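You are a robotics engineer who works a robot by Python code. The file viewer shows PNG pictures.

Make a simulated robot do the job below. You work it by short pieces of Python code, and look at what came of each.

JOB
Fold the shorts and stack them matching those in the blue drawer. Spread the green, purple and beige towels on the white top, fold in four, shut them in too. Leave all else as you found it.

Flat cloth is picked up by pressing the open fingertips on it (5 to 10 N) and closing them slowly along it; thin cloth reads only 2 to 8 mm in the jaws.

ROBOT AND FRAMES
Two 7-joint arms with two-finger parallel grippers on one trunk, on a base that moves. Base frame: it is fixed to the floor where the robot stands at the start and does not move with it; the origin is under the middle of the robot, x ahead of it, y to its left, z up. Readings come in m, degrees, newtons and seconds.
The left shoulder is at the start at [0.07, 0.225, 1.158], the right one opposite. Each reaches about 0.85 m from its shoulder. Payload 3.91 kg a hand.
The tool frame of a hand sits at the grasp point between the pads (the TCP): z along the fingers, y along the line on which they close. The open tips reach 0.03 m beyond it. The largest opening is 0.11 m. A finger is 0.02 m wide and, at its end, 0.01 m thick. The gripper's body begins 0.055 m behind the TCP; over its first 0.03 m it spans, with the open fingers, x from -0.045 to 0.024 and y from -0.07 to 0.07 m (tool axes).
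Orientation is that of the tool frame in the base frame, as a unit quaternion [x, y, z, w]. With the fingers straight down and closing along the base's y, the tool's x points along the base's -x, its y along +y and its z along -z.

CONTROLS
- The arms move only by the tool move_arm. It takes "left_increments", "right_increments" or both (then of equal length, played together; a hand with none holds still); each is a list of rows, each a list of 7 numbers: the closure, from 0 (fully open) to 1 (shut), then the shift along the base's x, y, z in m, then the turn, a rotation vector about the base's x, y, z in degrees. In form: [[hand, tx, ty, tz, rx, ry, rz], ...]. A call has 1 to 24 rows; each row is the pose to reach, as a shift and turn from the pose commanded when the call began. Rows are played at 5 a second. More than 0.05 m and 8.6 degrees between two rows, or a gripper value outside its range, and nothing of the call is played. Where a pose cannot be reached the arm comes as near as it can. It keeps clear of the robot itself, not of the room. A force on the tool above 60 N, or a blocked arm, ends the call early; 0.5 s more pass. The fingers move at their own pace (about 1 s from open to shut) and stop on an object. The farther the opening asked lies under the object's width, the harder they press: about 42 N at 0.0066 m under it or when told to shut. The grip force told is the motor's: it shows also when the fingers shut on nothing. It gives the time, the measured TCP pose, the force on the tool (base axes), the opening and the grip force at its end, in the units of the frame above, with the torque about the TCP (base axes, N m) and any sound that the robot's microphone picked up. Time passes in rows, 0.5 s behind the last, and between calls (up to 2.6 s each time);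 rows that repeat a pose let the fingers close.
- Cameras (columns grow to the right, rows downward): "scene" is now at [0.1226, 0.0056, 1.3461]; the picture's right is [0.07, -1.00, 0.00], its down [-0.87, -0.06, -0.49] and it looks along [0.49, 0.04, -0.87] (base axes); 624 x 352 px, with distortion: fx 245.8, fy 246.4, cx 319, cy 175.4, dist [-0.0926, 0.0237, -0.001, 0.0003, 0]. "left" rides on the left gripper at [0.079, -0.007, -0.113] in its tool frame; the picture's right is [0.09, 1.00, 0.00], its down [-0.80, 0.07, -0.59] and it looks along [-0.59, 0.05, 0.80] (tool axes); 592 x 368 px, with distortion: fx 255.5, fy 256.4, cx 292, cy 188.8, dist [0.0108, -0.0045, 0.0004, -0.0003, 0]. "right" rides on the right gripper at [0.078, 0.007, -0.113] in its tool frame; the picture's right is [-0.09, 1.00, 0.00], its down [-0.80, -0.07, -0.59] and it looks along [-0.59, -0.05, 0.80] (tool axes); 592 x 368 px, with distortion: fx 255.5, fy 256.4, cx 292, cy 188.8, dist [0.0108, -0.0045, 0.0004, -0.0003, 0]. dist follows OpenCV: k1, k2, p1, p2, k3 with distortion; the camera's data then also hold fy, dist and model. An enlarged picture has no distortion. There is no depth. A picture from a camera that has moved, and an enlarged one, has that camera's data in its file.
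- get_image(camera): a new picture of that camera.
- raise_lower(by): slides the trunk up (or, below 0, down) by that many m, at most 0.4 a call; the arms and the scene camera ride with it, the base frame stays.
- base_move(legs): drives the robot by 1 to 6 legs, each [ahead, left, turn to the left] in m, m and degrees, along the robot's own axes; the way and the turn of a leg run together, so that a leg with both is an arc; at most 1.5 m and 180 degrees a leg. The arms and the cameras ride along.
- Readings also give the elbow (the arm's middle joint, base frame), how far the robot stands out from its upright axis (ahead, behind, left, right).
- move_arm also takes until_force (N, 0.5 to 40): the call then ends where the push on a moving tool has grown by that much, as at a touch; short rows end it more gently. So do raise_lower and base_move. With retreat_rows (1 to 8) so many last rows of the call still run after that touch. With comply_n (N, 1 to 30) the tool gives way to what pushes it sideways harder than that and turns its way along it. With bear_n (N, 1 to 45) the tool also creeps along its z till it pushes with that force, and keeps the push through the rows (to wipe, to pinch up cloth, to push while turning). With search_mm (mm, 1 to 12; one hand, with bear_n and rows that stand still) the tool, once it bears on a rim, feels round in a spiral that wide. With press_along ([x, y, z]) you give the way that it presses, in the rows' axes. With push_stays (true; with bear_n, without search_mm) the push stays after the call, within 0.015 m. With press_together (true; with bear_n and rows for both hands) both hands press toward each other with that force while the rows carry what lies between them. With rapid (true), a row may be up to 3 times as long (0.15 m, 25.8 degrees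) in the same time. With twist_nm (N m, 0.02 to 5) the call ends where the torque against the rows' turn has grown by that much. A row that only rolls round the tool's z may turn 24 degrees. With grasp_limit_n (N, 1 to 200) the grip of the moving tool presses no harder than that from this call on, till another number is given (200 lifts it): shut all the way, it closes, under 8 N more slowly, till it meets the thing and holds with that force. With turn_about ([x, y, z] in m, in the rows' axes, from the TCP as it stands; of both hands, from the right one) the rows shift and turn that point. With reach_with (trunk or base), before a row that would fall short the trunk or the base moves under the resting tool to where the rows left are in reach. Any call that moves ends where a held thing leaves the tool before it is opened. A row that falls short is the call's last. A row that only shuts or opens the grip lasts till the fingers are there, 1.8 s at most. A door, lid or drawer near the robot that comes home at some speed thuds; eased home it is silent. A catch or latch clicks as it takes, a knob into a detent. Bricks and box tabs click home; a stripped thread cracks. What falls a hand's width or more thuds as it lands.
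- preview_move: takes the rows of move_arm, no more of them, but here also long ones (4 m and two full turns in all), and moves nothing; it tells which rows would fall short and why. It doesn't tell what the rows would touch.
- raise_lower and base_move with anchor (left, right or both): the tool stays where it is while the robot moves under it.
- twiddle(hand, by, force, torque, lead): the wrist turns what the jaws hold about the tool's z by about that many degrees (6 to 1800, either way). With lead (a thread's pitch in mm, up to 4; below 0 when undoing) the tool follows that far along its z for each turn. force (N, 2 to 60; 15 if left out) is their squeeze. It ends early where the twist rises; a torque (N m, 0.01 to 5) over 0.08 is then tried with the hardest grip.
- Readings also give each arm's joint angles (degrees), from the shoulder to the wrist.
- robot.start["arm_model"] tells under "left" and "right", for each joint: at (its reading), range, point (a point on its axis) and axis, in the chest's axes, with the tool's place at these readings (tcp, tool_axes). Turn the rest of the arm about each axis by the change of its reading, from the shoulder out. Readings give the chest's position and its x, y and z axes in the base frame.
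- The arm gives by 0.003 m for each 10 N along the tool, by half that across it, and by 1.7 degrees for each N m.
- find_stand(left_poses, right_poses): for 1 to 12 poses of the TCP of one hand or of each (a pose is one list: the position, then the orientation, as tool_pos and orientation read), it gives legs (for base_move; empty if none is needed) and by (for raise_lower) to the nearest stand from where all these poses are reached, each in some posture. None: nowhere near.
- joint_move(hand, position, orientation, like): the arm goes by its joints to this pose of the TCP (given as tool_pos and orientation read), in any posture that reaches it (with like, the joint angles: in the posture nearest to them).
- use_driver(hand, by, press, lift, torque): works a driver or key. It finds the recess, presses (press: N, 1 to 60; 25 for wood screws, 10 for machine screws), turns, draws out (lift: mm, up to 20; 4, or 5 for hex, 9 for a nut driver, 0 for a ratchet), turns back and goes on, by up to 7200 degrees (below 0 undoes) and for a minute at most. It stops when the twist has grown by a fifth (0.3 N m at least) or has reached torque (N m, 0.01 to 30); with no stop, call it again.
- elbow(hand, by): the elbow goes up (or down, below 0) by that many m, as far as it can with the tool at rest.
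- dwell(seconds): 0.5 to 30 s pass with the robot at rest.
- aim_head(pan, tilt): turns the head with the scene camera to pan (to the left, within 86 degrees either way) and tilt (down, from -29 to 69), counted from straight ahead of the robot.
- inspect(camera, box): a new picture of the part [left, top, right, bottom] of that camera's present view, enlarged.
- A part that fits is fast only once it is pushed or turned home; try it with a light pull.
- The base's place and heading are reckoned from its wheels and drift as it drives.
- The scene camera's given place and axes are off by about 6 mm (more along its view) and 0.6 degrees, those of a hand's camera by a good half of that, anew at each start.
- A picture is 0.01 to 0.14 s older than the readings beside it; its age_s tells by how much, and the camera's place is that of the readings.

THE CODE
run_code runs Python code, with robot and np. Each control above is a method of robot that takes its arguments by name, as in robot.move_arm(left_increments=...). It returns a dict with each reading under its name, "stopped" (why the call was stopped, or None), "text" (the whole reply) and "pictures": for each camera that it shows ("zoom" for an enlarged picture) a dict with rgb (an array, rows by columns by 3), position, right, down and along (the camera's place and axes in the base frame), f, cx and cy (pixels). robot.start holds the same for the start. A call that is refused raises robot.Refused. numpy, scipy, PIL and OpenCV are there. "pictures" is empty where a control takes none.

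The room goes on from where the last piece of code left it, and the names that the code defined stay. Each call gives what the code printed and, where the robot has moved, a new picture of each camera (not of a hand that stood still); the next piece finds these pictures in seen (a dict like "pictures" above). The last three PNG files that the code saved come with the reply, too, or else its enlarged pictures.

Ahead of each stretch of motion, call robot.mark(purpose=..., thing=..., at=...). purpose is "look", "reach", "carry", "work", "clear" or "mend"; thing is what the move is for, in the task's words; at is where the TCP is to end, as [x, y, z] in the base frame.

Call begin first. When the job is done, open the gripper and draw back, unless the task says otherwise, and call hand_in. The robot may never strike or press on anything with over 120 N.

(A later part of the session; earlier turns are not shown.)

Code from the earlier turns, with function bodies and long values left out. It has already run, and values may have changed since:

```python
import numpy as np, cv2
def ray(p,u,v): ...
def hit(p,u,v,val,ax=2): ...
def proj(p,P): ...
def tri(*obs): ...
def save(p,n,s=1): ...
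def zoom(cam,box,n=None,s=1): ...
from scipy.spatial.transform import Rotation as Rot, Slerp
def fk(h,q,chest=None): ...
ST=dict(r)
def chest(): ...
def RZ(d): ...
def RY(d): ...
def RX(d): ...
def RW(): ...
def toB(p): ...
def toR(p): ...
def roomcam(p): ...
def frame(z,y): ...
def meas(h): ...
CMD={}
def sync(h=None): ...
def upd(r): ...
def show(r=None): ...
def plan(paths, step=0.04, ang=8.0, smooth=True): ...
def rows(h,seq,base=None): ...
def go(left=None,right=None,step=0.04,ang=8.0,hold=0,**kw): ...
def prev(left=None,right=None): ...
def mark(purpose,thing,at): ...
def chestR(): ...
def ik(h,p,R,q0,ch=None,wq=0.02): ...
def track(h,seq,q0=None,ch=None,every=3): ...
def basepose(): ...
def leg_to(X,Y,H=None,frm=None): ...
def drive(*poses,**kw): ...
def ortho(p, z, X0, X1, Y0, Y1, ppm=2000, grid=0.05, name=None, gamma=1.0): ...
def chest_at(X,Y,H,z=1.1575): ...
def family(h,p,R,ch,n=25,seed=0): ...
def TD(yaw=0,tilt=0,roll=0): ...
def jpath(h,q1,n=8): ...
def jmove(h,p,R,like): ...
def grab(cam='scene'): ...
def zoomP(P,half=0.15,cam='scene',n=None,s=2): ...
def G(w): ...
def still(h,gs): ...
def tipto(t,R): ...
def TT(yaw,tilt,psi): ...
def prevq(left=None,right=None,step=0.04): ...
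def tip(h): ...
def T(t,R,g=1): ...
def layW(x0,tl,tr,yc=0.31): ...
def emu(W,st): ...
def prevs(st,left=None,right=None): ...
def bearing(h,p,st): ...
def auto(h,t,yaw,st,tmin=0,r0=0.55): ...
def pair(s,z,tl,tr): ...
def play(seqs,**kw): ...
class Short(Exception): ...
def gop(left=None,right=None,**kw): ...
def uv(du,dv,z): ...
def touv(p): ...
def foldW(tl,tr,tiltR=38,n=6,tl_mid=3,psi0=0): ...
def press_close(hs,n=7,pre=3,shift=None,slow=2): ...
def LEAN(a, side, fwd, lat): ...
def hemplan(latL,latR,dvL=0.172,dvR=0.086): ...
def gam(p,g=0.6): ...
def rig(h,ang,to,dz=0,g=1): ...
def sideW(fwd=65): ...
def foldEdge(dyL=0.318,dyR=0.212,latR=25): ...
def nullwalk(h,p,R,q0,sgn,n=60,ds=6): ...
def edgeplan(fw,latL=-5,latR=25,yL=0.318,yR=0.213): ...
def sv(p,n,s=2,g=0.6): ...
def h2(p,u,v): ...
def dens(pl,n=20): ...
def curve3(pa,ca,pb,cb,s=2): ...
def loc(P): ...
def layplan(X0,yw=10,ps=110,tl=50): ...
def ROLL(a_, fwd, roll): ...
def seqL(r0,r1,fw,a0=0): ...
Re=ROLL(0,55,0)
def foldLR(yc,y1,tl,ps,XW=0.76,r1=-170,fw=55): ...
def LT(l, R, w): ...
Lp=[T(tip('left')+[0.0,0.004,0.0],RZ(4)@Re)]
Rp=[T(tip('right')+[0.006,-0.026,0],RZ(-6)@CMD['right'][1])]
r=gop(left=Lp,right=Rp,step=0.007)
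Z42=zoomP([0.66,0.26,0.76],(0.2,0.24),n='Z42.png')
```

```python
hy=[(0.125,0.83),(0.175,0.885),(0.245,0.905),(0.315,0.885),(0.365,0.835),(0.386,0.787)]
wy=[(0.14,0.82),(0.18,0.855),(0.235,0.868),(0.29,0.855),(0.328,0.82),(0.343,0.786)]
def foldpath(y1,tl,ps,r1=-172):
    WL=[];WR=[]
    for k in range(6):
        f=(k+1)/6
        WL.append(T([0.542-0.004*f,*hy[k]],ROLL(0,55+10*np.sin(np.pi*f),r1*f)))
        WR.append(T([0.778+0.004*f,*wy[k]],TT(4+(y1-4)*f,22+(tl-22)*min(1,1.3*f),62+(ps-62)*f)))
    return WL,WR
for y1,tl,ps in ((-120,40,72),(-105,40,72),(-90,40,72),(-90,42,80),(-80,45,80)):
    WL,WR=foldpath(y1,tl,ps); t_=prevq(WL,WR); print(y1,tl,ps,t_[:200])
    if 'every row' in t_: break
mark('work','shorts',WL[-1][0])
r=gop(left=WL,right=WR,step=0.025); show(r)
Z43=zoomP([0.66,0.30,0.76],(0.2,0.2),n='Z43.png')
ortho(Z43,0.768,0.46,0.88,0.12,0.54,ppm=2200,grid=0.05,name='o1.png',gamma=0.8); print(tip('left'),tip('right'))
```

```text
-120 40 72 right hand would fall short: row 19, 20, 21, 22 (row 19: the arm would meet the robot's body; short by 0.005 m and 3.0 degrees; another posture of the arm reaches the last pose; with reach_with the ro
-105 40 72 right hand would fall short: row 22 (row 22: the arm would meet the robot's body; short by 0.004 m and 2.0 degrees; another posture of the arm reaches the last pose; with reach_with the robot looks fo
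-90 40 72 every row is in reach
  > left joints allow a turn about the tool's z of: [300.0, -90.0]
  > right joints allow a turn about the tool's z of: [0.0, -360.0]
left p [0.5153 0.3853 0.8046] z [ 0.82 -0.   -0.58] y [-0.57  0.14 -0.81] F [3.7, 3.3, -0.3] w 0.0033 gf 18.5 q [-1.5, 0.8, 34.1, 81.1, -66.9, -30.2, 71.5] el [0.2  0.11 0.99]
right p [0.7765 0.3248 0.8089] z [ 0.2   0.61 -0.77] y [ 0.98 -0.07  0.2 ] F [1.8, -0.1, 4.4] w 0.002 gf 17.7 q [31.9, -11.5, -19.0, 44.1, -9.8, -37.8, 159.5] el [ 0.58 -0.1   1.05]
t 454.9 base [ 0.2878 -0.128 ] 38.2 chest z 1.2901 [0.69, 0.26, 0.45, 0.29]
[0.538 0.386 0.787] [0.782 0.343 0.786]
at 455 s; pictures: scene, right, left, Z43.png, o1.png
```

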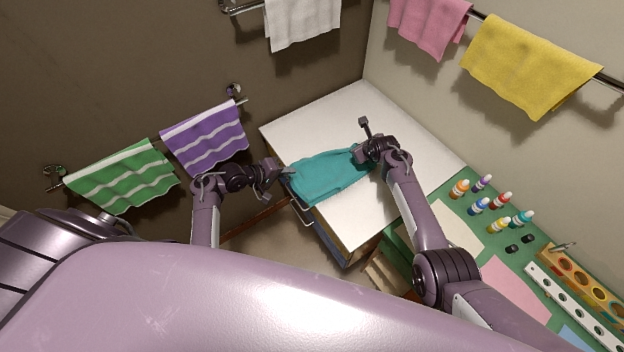

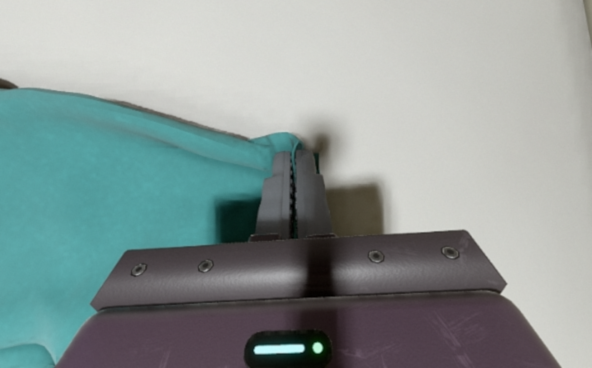

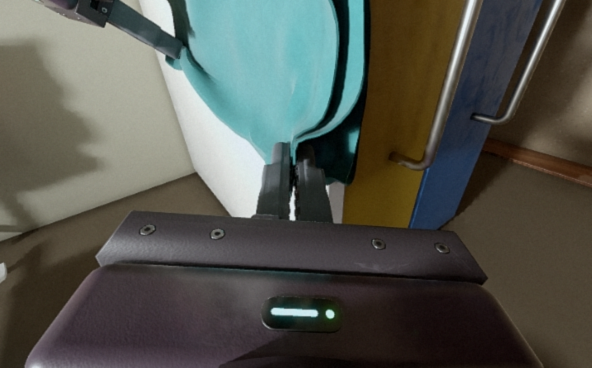

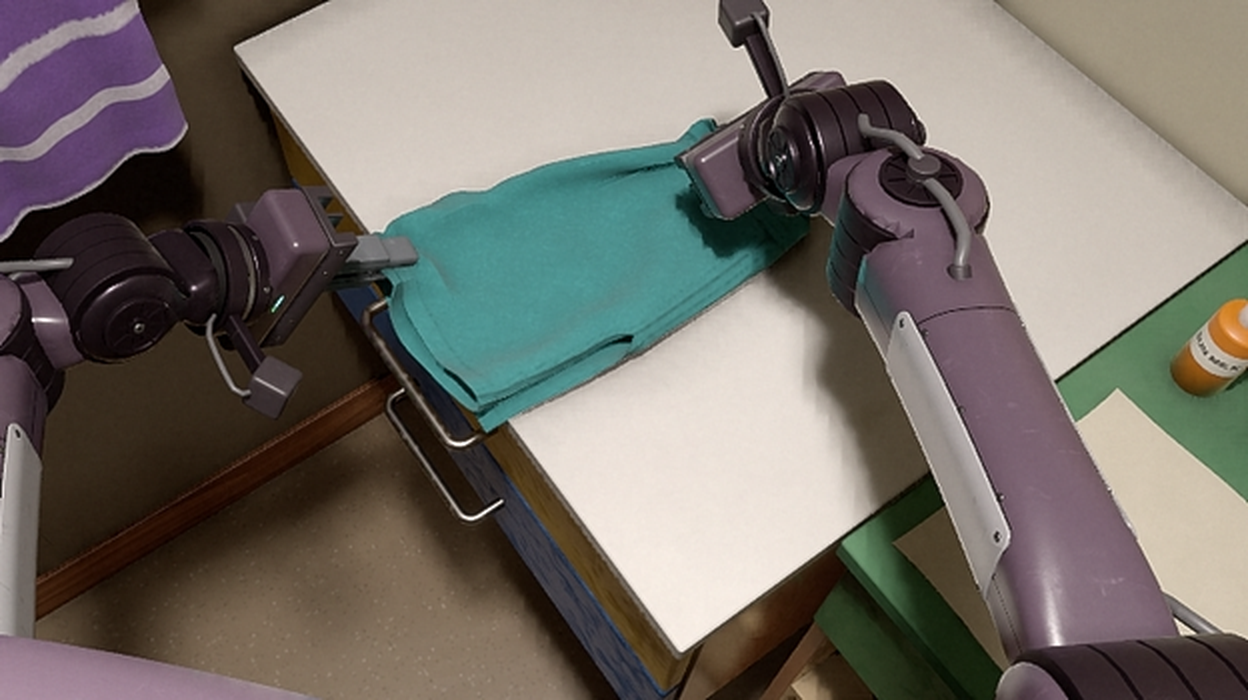

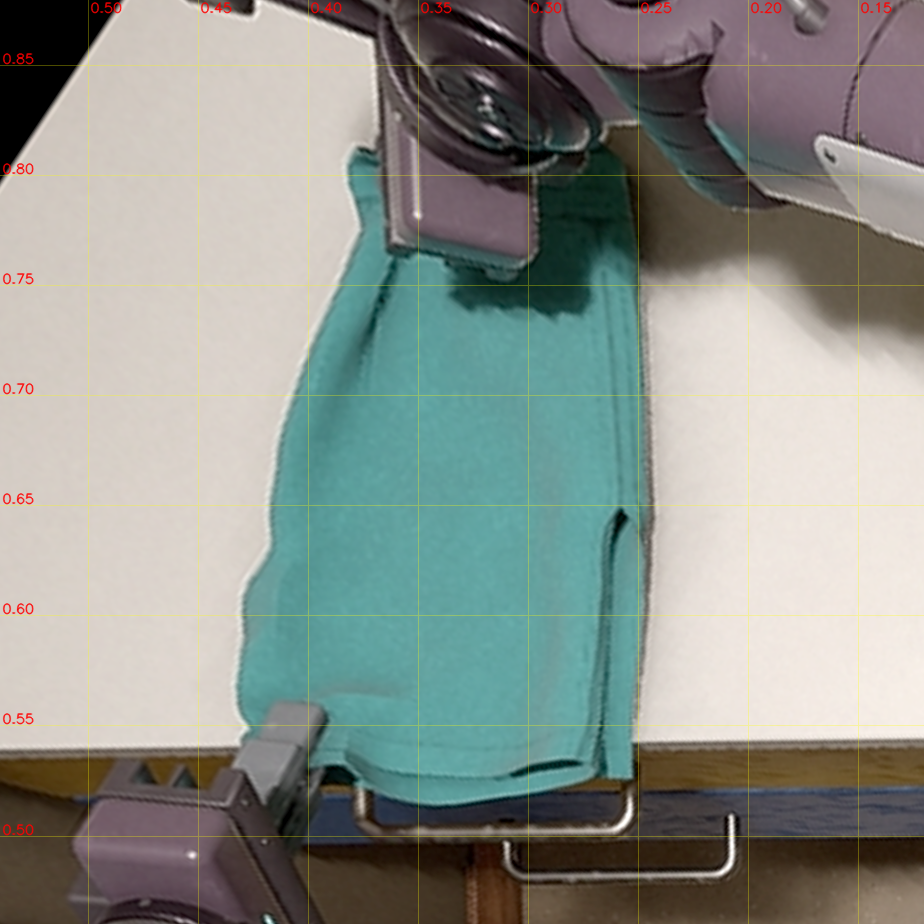

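```python
Rw=CMD['right'][1]
mark('clear','shorts',tipto([0.79,0.27,0.88],Rw))
r=gop(right=[T([0.786,0.339,0.781],Rw)],left=[T([0.536,0.384,0.782],CMD['left'][1])],step=0.01)
p,R=CMD['right']; g2=G(0.022)
r=play({'right':[(p,R,0.9),(p,R,g2),(p,R,g2)]+[(p-d*R[:,2]+[0.5*min(d,0.02),0,0],R,g2) for d in (0.008,0.018,0.032,0.05,0.075)]}); show(r)
Z44=zoomP([0.68,0.32,0.76],(0.16,0.14),n='Z44.png'); PR44=grab('right'); sv(PR44,'PR44.png',2,0.8)
```

```text
> right joints allow a turn about the tool's z of: [0.0, -360.0]
left p [0.5134 0.3829 0.7991] z [ 0.82 -0.   -0.58] y [-0.57  0.14 -0.81] F [2.7, 3.8, -0.7] w 0.0033 gf 17.9 q [-1.8, 0.7, 34.0, 80.5, -66.4, -29.7, 70.5] el [0.2  0.11 0.99]
right p [0.775  0.2741 0.8618] z [ 0.2   0.61 -0.77] y [ 0.98 -0.07  0.2 ] F [2.0, -1.2, 3.4] w 0.0219 gf 0.0 q [20.0, -7.4, -15.7, 70.6, -15.2, -52.1, 160.3] el [ 0.55 -0.15  1.02]
t 458.3 base [ 0.2878 -0.128 ] 38.2 chest z 1.2901 [0.67, 0.26, 0.45, 0.28]
at 458 s; pictures: scene, right, left, Z44.png, PR44.png
```

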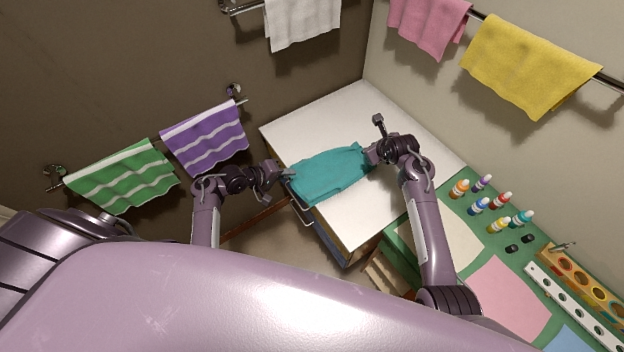

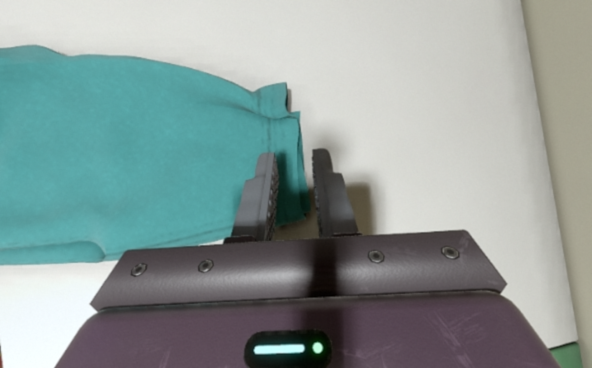

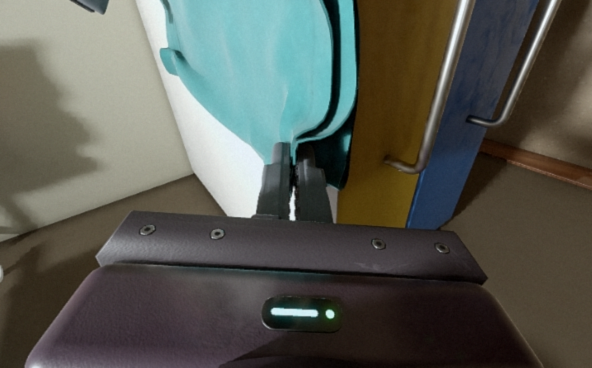

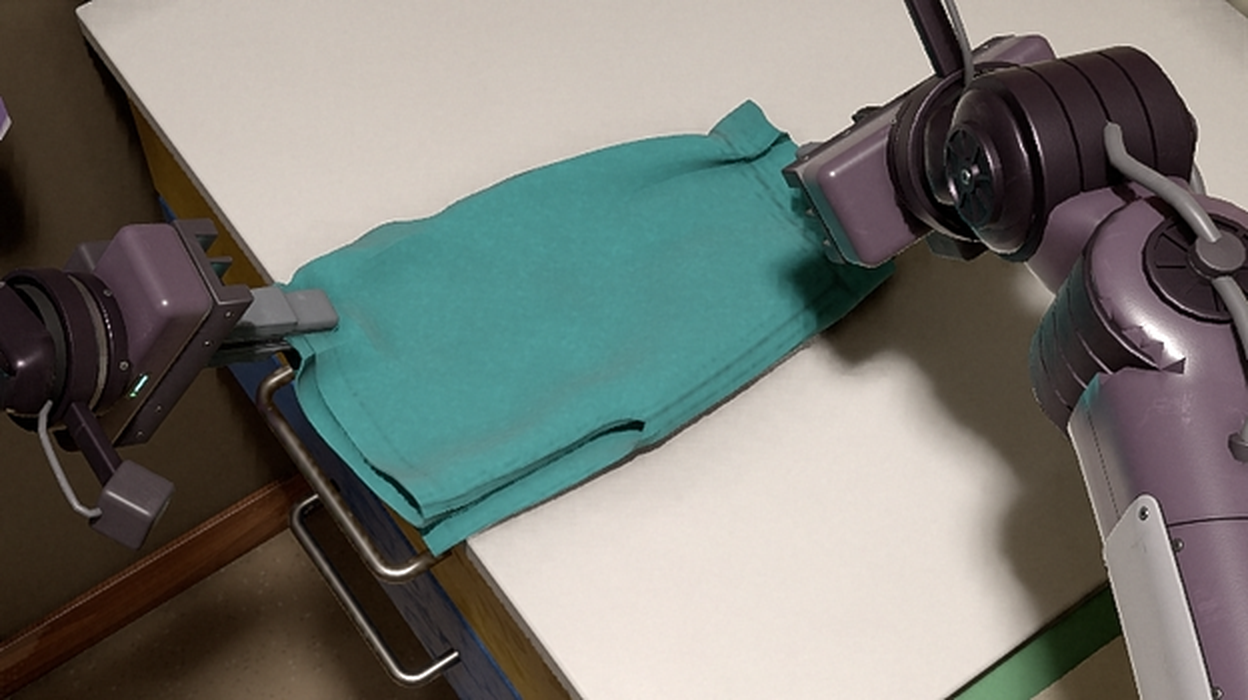

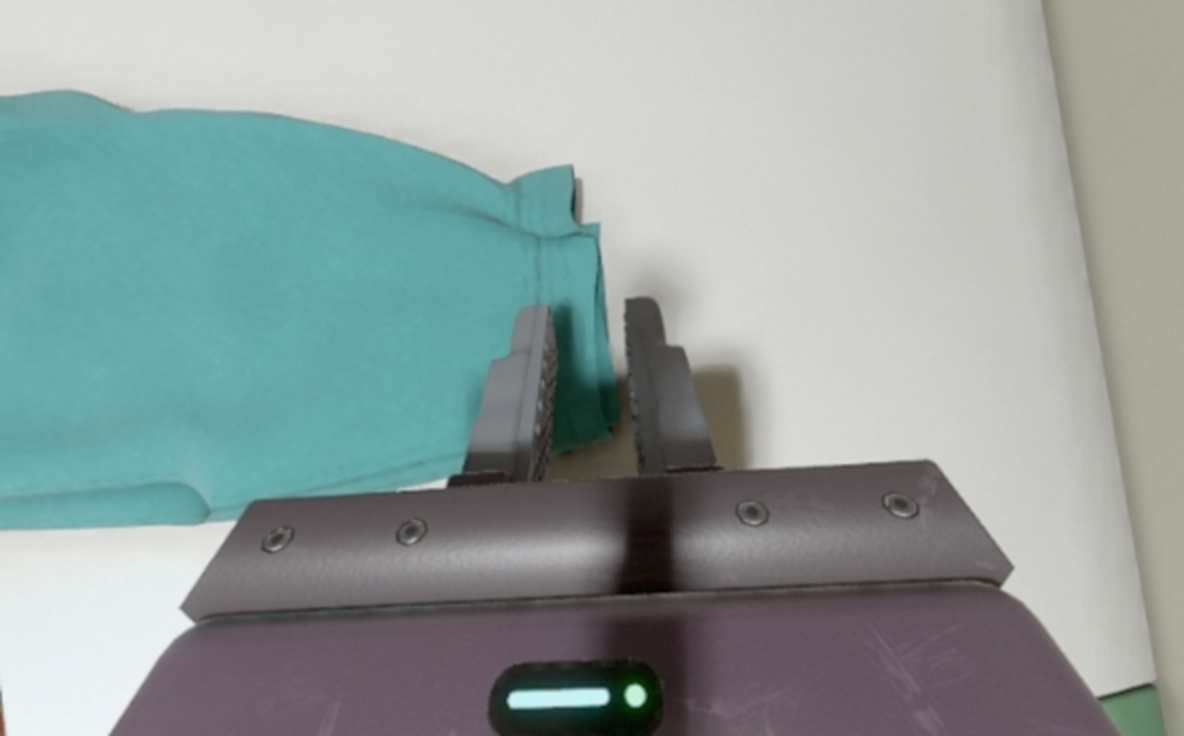

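```python
def emu2(W,st,cz=None):
    dz=0 if cz is None else ST['chest position'][2]-cz
    return [(p+[0,0,dz],R,g) for p,R,g in emu(W,st)]
def prevs2(st,cz,left=None,right=None,n=260):
    a_={}
    for h,v in(('left',left),('right',right)):
        if v: a_[h+'_increments']=rows(h,emu2(v,st,cz))
    t=robot.preview_move(**a_)['text']; return t.replace('; with reach_with the robot looks for a place from which the rows are in reach','').replace('hand would fall short','').replace(' (1 is at the shoulder)','')[:n]
HB2=np.array([0.511,0.360,0.5095]); st0=basepose()
for cz in (1.15,1.10,1.05):
  for roll in (0,-180):
    Rh_=ROLL(0,64,roll)
    W_=[T([0.48,0.37,0.70],ROLL(0,60,(roll-172)/2)),(HB2+[-0.06,0,0.03],Rh_,0.55),(HB2,Rh_,0.55)]+[(HB2-[d,0,0],Rh_,1) for d in (0.05,0.1,0.15,0.2,0.25)]
    print(cz,roll,prevs2(st0,cz,left=W_))
```

```text
1.15 0 every row is in reach
1.15 -180 every row is in reach
1.1 0 every row is in reach
1.1 -180 every row is in reach
1.05 0 every row is in reach
1.05 -180 every row is in reach
at 458 s; pictures: scene
```

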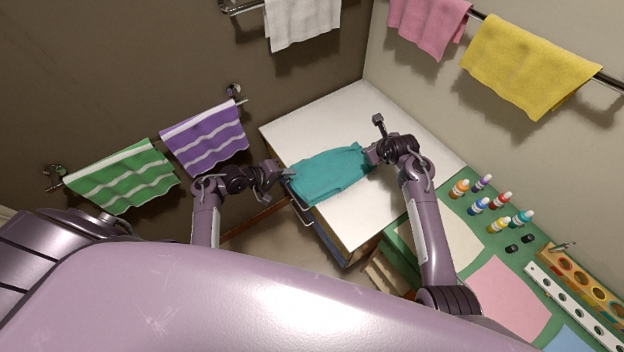

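```python
def crossplan(yL=0.392,yR=0.283,fw=50,latL=-5,latR=25,XE=0.538):
    RL_=LEAN(0,1,fw,latL); RR_=LEAN(0,-1,fw,latR)
    AL=[T([XE-0.05,yL,0.79],RL_),T([XE,yL,0.75],RL_),T([XE,yL,0.78],RL_)]; AR=[T([XE-0.05,yR-0.02,0.79],RR_),T([XE,yR,0.75],RR_),T([XE,yR,0.78],RR_)]
    for X,z,f in ((0.50,0.81,45),(0.462,0.848,38),(0.475,0.868,30),(0.517,0.874,20),(0.567,0.845,12),(0.604,0.797,10)):
        AL.append(T([X,yL,z],LEAN(0,1,f,latL))); AR.append(T([X,yR,z],LEAN(0,-1,f,latR)))
    return AL,AR
def noseplan(y=0.335):
    Rn=LEAN(0,-1,55,8)
    return [T([0.48,y-0.02,0.80],Rn),T([0.54,y,0.75],Rn),T([0.54,y,0.79],Rn),T([0.56,y,0.88],LEAN(0,-1,30,8)),T([0.56,y,0.97],LEAN(0,-1,10,10)),T([0.44,0.44,0.9],TT(45,20,70)),T([0.44,0.50,0.68],TT(0,20,85)),T([0.44,0.42,0.57],TT(0,35,88)),T([0.44,0.36,0.495],TT(0,52,90)),T([0.44,0.30,0.54],TT(0,52,90))]
for st_ in ((0.05,0.03,25),(0.12,0.02,30),(0.10,0.08,25),(0.14,0.0,38)):
  for cz in (1.15,1.08):
    AL,AR=crossplan()
    print(st_,cz,'cross:',prevs2(st_,cz,AL,AR,170)); print('      nose:',prevs2(st_,cz,[T([0.3,0.5,1.0],LEAN(0,1,40,0))]*10,noseplan(),170))
```

```text
(0.05, 0.03, 25) 1.15 cross: right : row 1, 2, 3, 4, 5, 6, 7, 8, 9 (row 1: the arm would meet the robot's body; short by 0.163 m and 131.0 degrees; another posture of the arm reaches the last pose)
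      nose: right : row 1, 2, 3, 4, 5, 6, 7, 8 (row 1: the arm would meet the robot's body; short by 0.164 m and 131.0 degrees; another posture of the arm reaches the last pose)
(0.05, 0.03, 25) 1.08 cross: right : row 1, 2, 3, 4, 5, 6, 7, 8, 9 (row 1: the arm would meet the robot's body; short by 0.201 m and 132.0 degrees; another posture of the arm reaches the last pose)
      nose: right : row 1, 2, 3, 4, 5, 6, 7 (row 1: the arm would meet the robot's body; short by 0.203 m and 131.0 degrees; another posture of the arm reaches the last pose)
(0.12, 0.02, 30) 1.15 cross: right : row 1, 2, 3, 4, 5, 6, 7, 8, 9 (row 1: the arm would meet the robot's body; short by 0.207 m and 134.0 degrees; another posture of the arm reaches the last pose)
      nose: right : row 1, 2, 3, 4, 5, 6, 7, 8, 9, 10 (row 1: the arm would meet the robot's body; short by 0.198 m and 133.0 degrees; another posture of the arm reaches the last pos
(0.12, 0.02, 30) 1.08 cross: right : row 1, 2, 3, 4, 5, 6, 7, 8, 9 (row 1: the arm would meet the robot's body; short by 0.238 m and 134.0 degrees; another posture of the arm reaches the last pose)
      nose: right : row 1, 2, 3, 4, 5, 6, 7, 8, 9, 10 (row 1: the arm would meet the robot's body; short by 0.231 m and 134.0 degrees; another posture of the arm reaches the last pos
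(0.1, 0.08, 25) 1.15 cross: right : row 1, 2, 3, 4, 5, 6, 7, 8, 9 (row 1: the arm would meet the robot's body; short by 0.215 m and 130.0 degrees; another posture of the arm reaches the last pose)
      nose: left : row 1, 2, 3, 4, 5, 6, 7, 8, 9, 10 (row 1: joint 4, 5 at its end; short by 0.059 m and 24.0 degrees; the last pose is in reach with the trunk moved by -0.1 m)
right
(0.1, 0.08, 25) 1.08 cross: right : row 1, 2, 3, 4, 5, 6, 7, 8, 9 (row 1: the arm would meet the robot's body; short by 0.246 m and 131.0 degrees; another posture of the arm reaches the last pose)
      nose: left : row 1, 2, 3, 4, 5, 6, 7, 8, 9, 10 (row 1: joint 4, 5 at its end; short by 0.065 m and 23.0 degrees; the last pose is in reach with the trunk moved by -0.05 m)
righ
(0.14, 0.0, 38) 1.15 cross: right : row 1, 2, 3, 4, 5, 6, 7, 8, 9 (row 1: the arm would meet the robot's body; short by 0.212 m and 140.0 degrees; another posture of the arm reaches the last pose)
      nose: right : row 1, 2, 3, 4, 5, 6, 7, 8, 9, 10 (row 1: the arm would meet the robot's body; short by 0.188 m and 138.0 degrees; another posture of the arm reaches the last pos
(0.14, 0.0, 38) 1.08 cross: right : row 1, 2, 3, 4, 5, 6, 7, 8, 9 (row 1: the arm would meet the robot's body; short by 0.243 m and 141.0 degrees; another posture of the arm reaches the last pose)
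      nose: right : row 1, 2, 3, 4, 5, 6, 7, 8, 9, 10 (row 1: the arm would meet the robot's body; short by 0.222 m and 138.0 degrees; another posture of the arm reaches the last pos
at 458 s; pictures: scene
```

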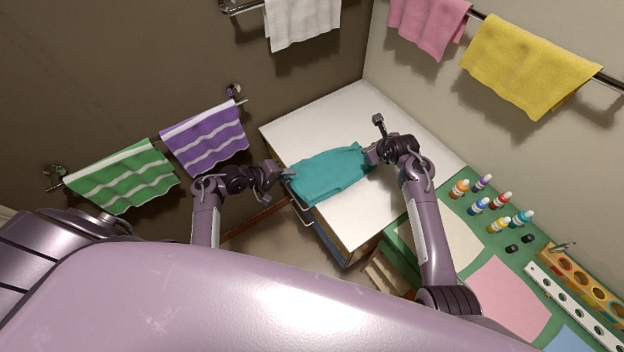

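```python
p,R=CMD['left']; g2=G(0.022)
mark('clear','shorts',p+[-0.05,0,0.02])
p1=p+[-0.006,-0.004,-0.002]
r=play({'left':[(p1,R,1),(p1,R,0.9),(p1,R,g2),(p1,R,g2)]+[(p1+[-d,0,0.35*d],R,g2) for d in (0.012,0.028,0.05)]})
Rh2=ROLL(0,64,0)
Lp=[T([0.46,0.375,0.77],ROLL(0,58,-115),G(0.03)),T([0.46,0.365,0.71],ROLL(0,62,-55),G(0.04)),(HB2+[-0.07,0,0.035+0.14],Rh2,0.55)]
Rp=[T([0.74,0.24,0.91],TT(-35,38,68),G(0.04)),T([0.66,0.18,0.97],TT(25,42,55),G(0.05)),T([0.59,0.135,1.0],LEAN(8,-1,45,25),G(0.06))]
print(prevq(Lp,Rp)[:300])
mark('reach','blue drawer',HB2)
r=gop(left=Lp,right=Rp,ang=8.4)
r=upd(robot.raise_lower(by=-0.14)); sync(); show(r)
PL45=grab('left'); sv(PL45,'PL45.png',2,0.8); S45=grab('scene')
Z45=zoomP([0.66,0.33,0.76],(0.18,0.14),n='Z45.png')
```

```text
right hand would fall short: row 21, 22, 23, 24 (row 21: the arm would meet the robot's body; short by 0.007 m and 144.0 degrees; another posture of the arm reaches the last pose; with reach_with the robot looks for a place from which the rows are in reach)
Traceback (most recent call last):
  File "code159", line 11, in <module>
    r=gop(left=Lp,right=Rp,ang=8.4)
  File "code59", line 20, in gop
    if 'every row' not in t: raise Short(t)
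                             ^^^^^^^^^^^^^^
Short: right hand would fall short: row 21, 22, 23, 24 (row 21: the arm would meet the robot's body; short by 0.007 m and 144.0 degrees; another posture of the arm reaches the last pose; with reach_with the robot looks for a place from which the rows are in reach)
at 465 s; pictures: scene, left
```

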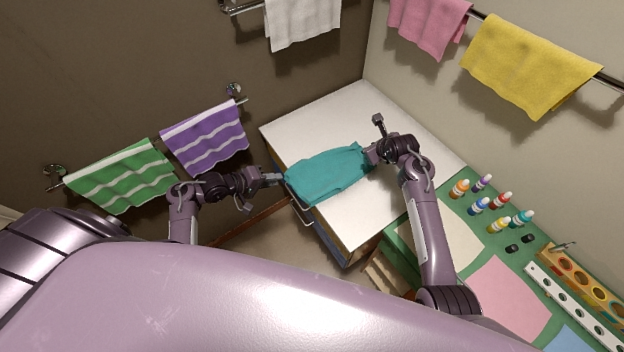

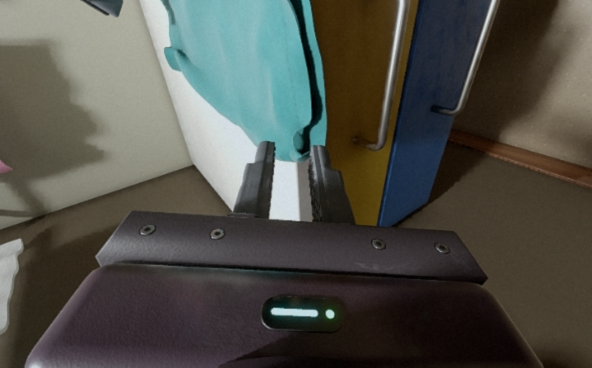

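```python
def rows(h,seq,base=None):
    p0,R0=base or CMD[h]; out=[]; pv=np.zeros(3)
    for p,R,g in seq:
        rv=Rot.from_matrix(R@R0.T).as_rotvec(); n_=np.linalg.norm(rv)
        if n_>1e-6:
            alt=rv*(1-2*np.pi/n_)
            if np.linalg.norm(alt-pv)<np.linalg.norm(rv-pv): rv=alt
        pv=rv
        out.append([float(np.clip(g,0,1))]+list(map(float,RW()@(p-p0)))+list(map(float,np.degrees(RW()@rv))))
    return out
print(prevq(Lp,Rp)[:300])
r=gop(left=Lp,right=Rp,ang=8.0)
r=upd(robot.raise_lower(by=-0.14)); sync(); show(r)
PL45=grab('left'); sv(PL45,'PL45.png',2,0.8); S45=grab('scene')
Z45=zoomP([0.66,0.33,0.76],(0.18,0.14),n='Z45.png')
```

```text
every row is in reach
left p [0.4424 0.3594 0.5449] z [ 0.9   0.   -0.43] y [ 0.43 -0.    0.9 ] F [2.7, 3.4, -0.9] w 0.0503 gf 0.0 q [-8.5, 28.4, -7.8, 57.3, -36.4, 26.0, -91.9] el [0.1  0.19 0.88]
right p [0.5718 0.1198 0.8807] z [ 0.57  0.5  -0.65] y [-0.7 -0.1 -0.7] F [2.0, 1.2, 2.7] w 0.0609 gf 0.1 q [20.6, 14.8, -57.0, 127.1, -66.7, -106.9, 52.7] el [ 0.61 -0.24  0.88]
t 475.0 base [ 0.2878 -0.128 ] 38.2 chest z 1.1497 [0.46, 0.26, 0.48, 0.36]
at 475 s; pictures: scene, right, left, PL45.png, Z45.png
```

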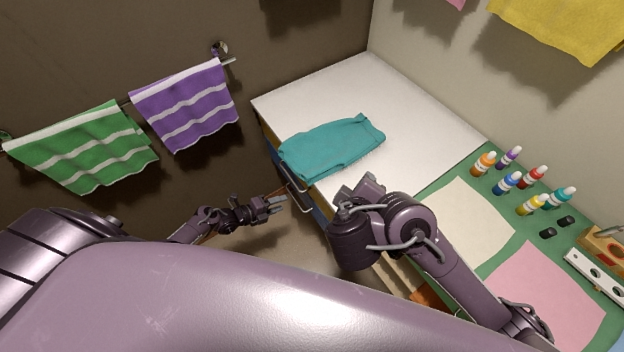

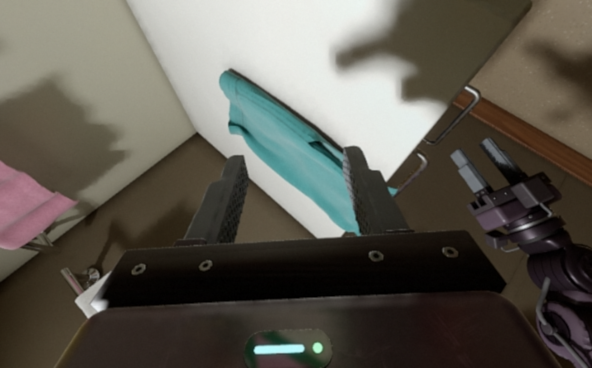

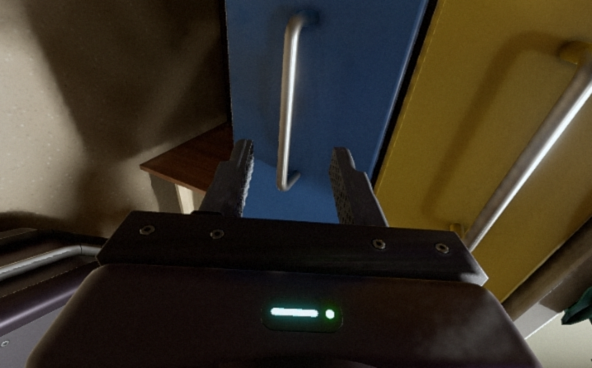

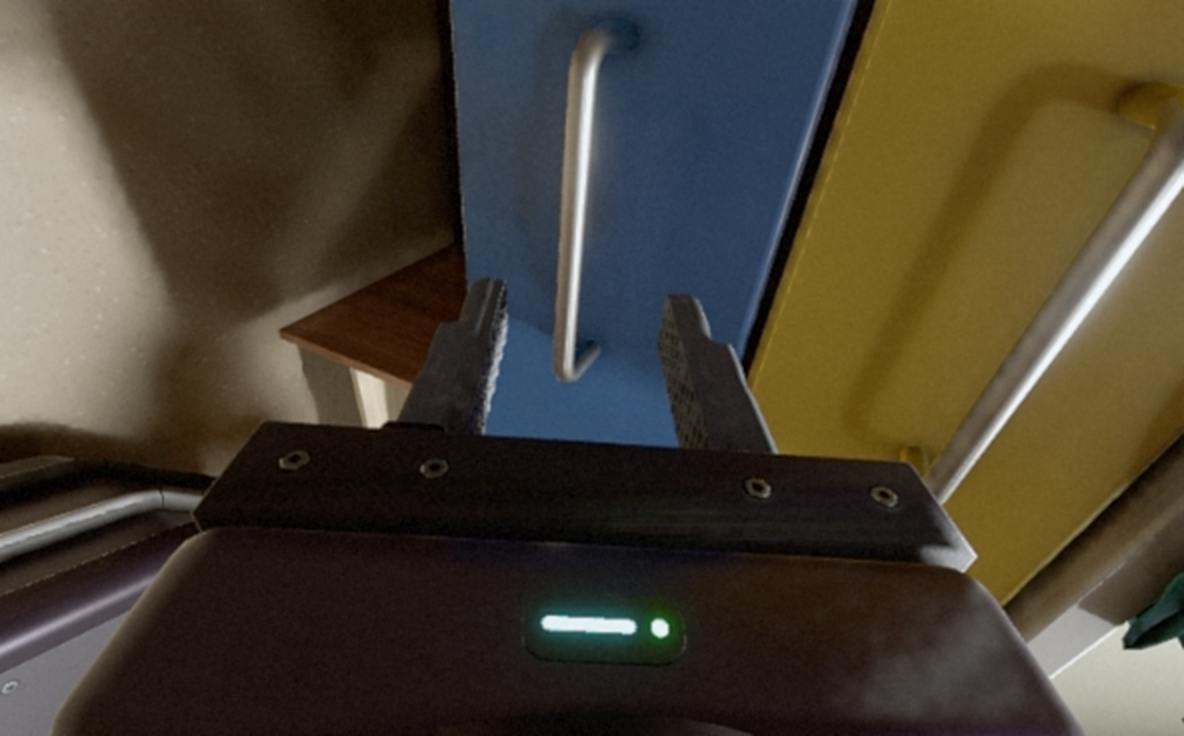

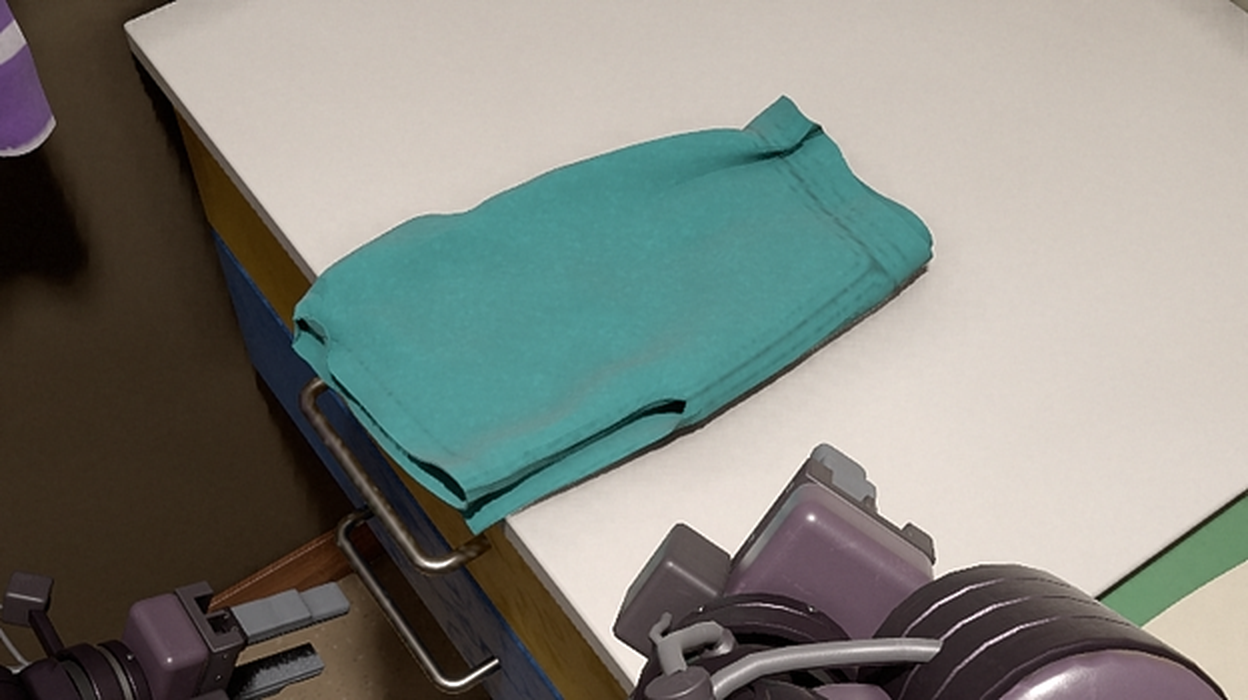

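```python
print(tri(h2(PL45,584,52),h2(Z45,343,528)),tri(h2(PL45,566,374),h2(Z45,452,688)))
print(hit(PL45,584/2,52/2,0.506),hit(PL45,566/2,374/2,0.506),hit(PL45,584/2,52/2,0.522,0),hit(PL45,566/2,374/2,0.522,0))
ortho(Z45,0.768,0.46,0.88,0.12,0.54,ppm=2200,grid=0.05,name='o1.png',gamma=0.8)
for st_ in ((0.05,0.03,25),(0.12,0.02,30),(0.10,0.08,25),(0.14,0.0,38)):
  for cz in (1.15,):
    AL,AR=crossplan()
    print(st_,cz,'cross:',prevs2(st_,cz,AL,AR,200)); print('      nose:',prevs2(st_,cz,None,noseplan(),170))
```

```text
(array([0.5242, 0.4276, 0.5028]), [0.005037684744858884, 0.0050376847448587855]) (array([0.5235, 0.2929, 0.5049]), [0.002668788552948396, 0.0026687885529485082])
[0.5106 0.4245 0.506 ] [0.5171 0.2948 0.506 ] [0.522  0.4236 0.5006] [0.522  0.2909 0.5038]
(0.05, 0.03, 25) 1.15 cross: every row is in reach
      nose: right : row 4, 5, 6, 7, 8, 9 (row 4: the arm would meet the robot's body; short by 0.016 m and 4.0 degrees; another posture of the arm reaches the last pose)
(0.12, 0.02, 30) 1.15 cross: right : row 6, 7, 8, 9 (row 6: the arm would meet the robot's body; short by 0.008 m and 2.0 degrees; another posture of the arm reaches the last pose)
      nose: right : row 4, 5, 6, 7, 8, 9, 10 (row 4: the arm would meet the robot's body; short by 0.05 m and 12.0 degrees; another posture of the arm reaches the last pose)
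(0.1, 0.08, 25) 1.15 cross: every row is in reach
      nose: right : row 4, 5, 6, 7, 8, 9 (row 4: the arm would meet the robot's body; short by 0.054 m and 13.0 degrees; another posture of the arm reaches the last pose)
(0.14, 0.0, 38) 1.15 cross: right : row 6, 7, 8, 9 (row 6: the arm would meet the robot's body; short by 0.011 m and 3.0 degrees; another posture of the arm reaches the last pose)
      nose: right : row 4, 5, 6, 7, 8, 9, 10 (row 4: the arm would meet the robot's body; short by 0.064 m and 15.0 degrees; another posture of the arm reaches the last pose)
at 475 s; pictures: scene, o1.png
```

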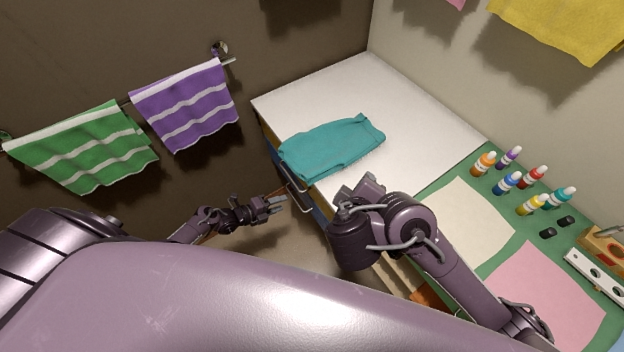

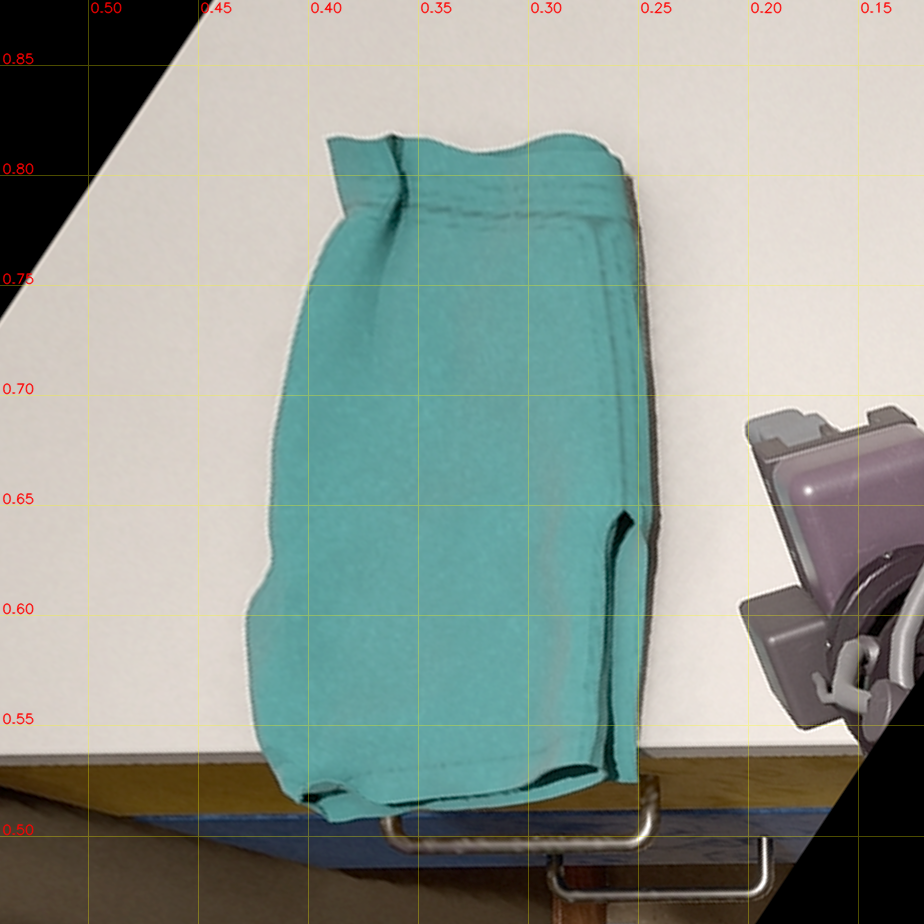

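```python
HB2=np.array([0.510,0.360,0.5085])
r=gop(left=[(HB2+[-0.03,0,0.014],Rh2,0.58),(HB2,Rh2,0.62)],step=[0.03,0.015])
r=play({'left':still('left',[0.8,1,1,1])}); show(r)
if 0.006<ST['left_grip_width']<0.014:
    mark('work','blue drawer',HB2-[0.45,0,0])
    r=gop(left=[(HB2-[0.012,0,0],Rh2,1),(HB2-[0.20,0,0],Rh2,1)],step=[0.006,0.025]); show(r)
    b=basepose(); r=drive((b[0]-0.20,b[1],b[2])); show(r)
```

```text
> left joints allow a turn about the tool's z of: [180.0, -300.0]
left p [0.51   0.3598 0.5065] z [ 0.89 -0.01 -0.45] y [0.45 0.   0.89] F [-0.2, 2.3, 0.3] w 0.0097 gf 42.4 q [9.5, 21.8, -19.2, 34.6, -33.8, 30.2, -94.8] el [0.19 0.22 0.88]
right p [0.5718 0.1199 0.8802] z [ 0.57  0.5  -0.65] y [-0.7 -0.1 -0.7] F [0.8, 1.4, 2.5] w 0.0609 gf 0.1 q [20.6, 14.9, -57.1, 127.2, -66.7, -107.0, 52.8] el [ 0.61 -0.24  0.88]
t 477.8 base [ 0.2878 -0.128 ] 38.2 chest z 1.1496 [0.51, 0.26, 0.44, 0.36]
  > left joints allow a turn about the tool's z of: [170.0, -300.0]
left p [0.3119 0.358  0.5066] z [ 0.9  -0.   -0.44] y [0.44 0.   0.9 ] F [4.7, 0.4, -5.4] w 0.0097 gf 41.6 q [-10.2, 35.2, -15.3, 41.0, -36.9, 47.0, -95.7] el [0.08 0.21 0.9 ]
right p [0.5714 0.1198 0.8801] z [ 0.57  0.51 -0.65] y [-0.7 -0.1 -0.7] F [2.6, 1.1, 3.5] w 0.0609 gf 0.1 q [20.6, 15.0, -57.0, 127.2, -66.8, -106.8, 52.9] el [ 0.61 -0.24  0.88]
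t 480.2 base [ 0.2877 -0.128 ] 38.2 chest z 1.1496 [0.42, 0.26, 0.55, 0.36]
left p [0.1115 0.3568 0.5066] z [ 0.9  -0.01 -0.44] y [0.44 0.01 0.9 ] F [2.7, -4.2, -3.6] w 0.0097 gf 42.2 q [-10.3, 35.2, -15.4, 41.0, -37.1, 47.2, -95.7] el [-0.12  0.21  0.9 ]
right p [0.3729 0.1209 0.8798] z [ 0.57  0.5  -0.65] y [-0.7 -0.1 -0.7] F [1.0, 1.5, 3.1] w 0.0609 gf 0.0 q [20.7, 15.0, -57.0, 127.1, -66.8, -106.7, 52.9] el [ 0.41 -0.24  0.88]
t 487.8 base [ 0.0886 -0.1237] 38.4 chest z 1.1496 [0.42, 0.26, 0.55, 0.36]
at 488 s; pictures: scene, right, left
```

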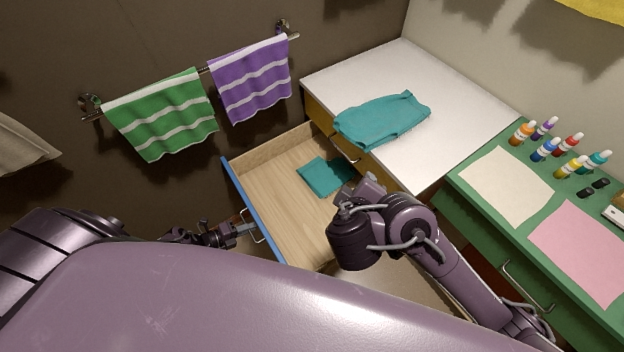

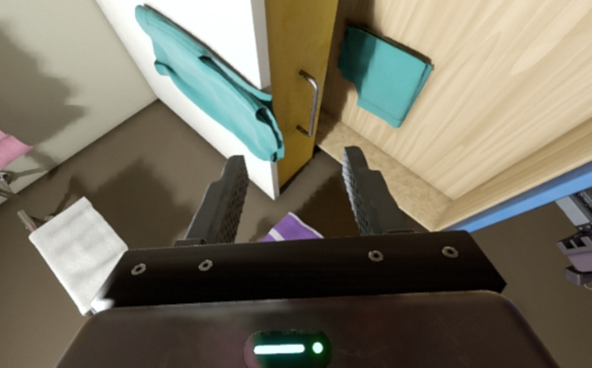

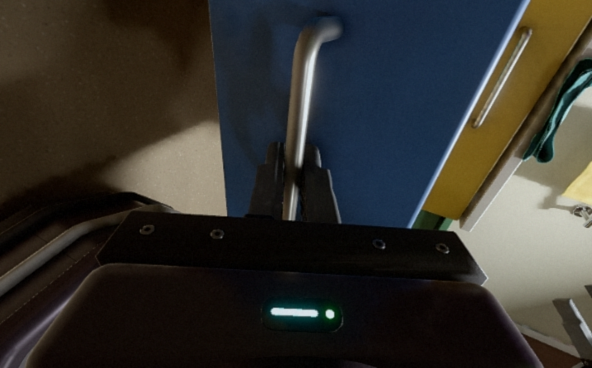

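```python
p,R=CMD['left']
r=gop(left=[(p-[0.052,0,0],R,1)],step=0.01,until_force=9) if False else go(left=[(p-[0.052,0,0],R,1)],step=0.01,until_force=9); show(r)
S46=grab('scene'); PR46=grab('right')
Z46=roomcam(zoom('right',[320,10,460,140],None,1)); sv(Z46,'Z46.png',2,0.9)
ortho(Z46,0.47,0.32,0.64,0.26,0.56,ppm=3000,grid=0.02,name='o1.png');
```

```text
STOPPED: stopped in row 6 (left hand): the force on the tool changed by as much as was asked; the commanded pose now lies on the row's line, as far along as the tool got
  > left joints allow a turn about the tool's z of: [160.0, -290.0]
  > stopped in row 6 (left hand): the force on the tool changed by as much as was asked; the commanded pose now lies on the row's line, as far along as the tool got
left p [0.0755 0.3564 0.5066] z [ 0.9  -0.01 -0.44] y [0.44 0.01 0.9 ] F [4.1, 2.7, -1.0] w 0.0097 gf 42.1 q [-11.3, 37.2, -17.7, 38.0, -36.7, 52.8, -95.8] el [-0.13  0.21  0.91]
right p [0.3717 0.121  0.8801] z [ 0.57  0.51 -0.65] y [-0.7 -0.1 -0.7] F [2.6, 2.5, 3.9] w 0.0609 gf 0.1 q [20.6, 15.0, -57.1, 127.2, -66.8, -106.8, 53.0] el [ 0.41 -0.24  0.88]
t 490.3 base [ 0.0886 -0.1237] 38.4 chest z 1.1497 [0.42, 0.26, 0.57, 0.36]
at 490 s; pictures: scene, left, Z46.png, o1.png
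```

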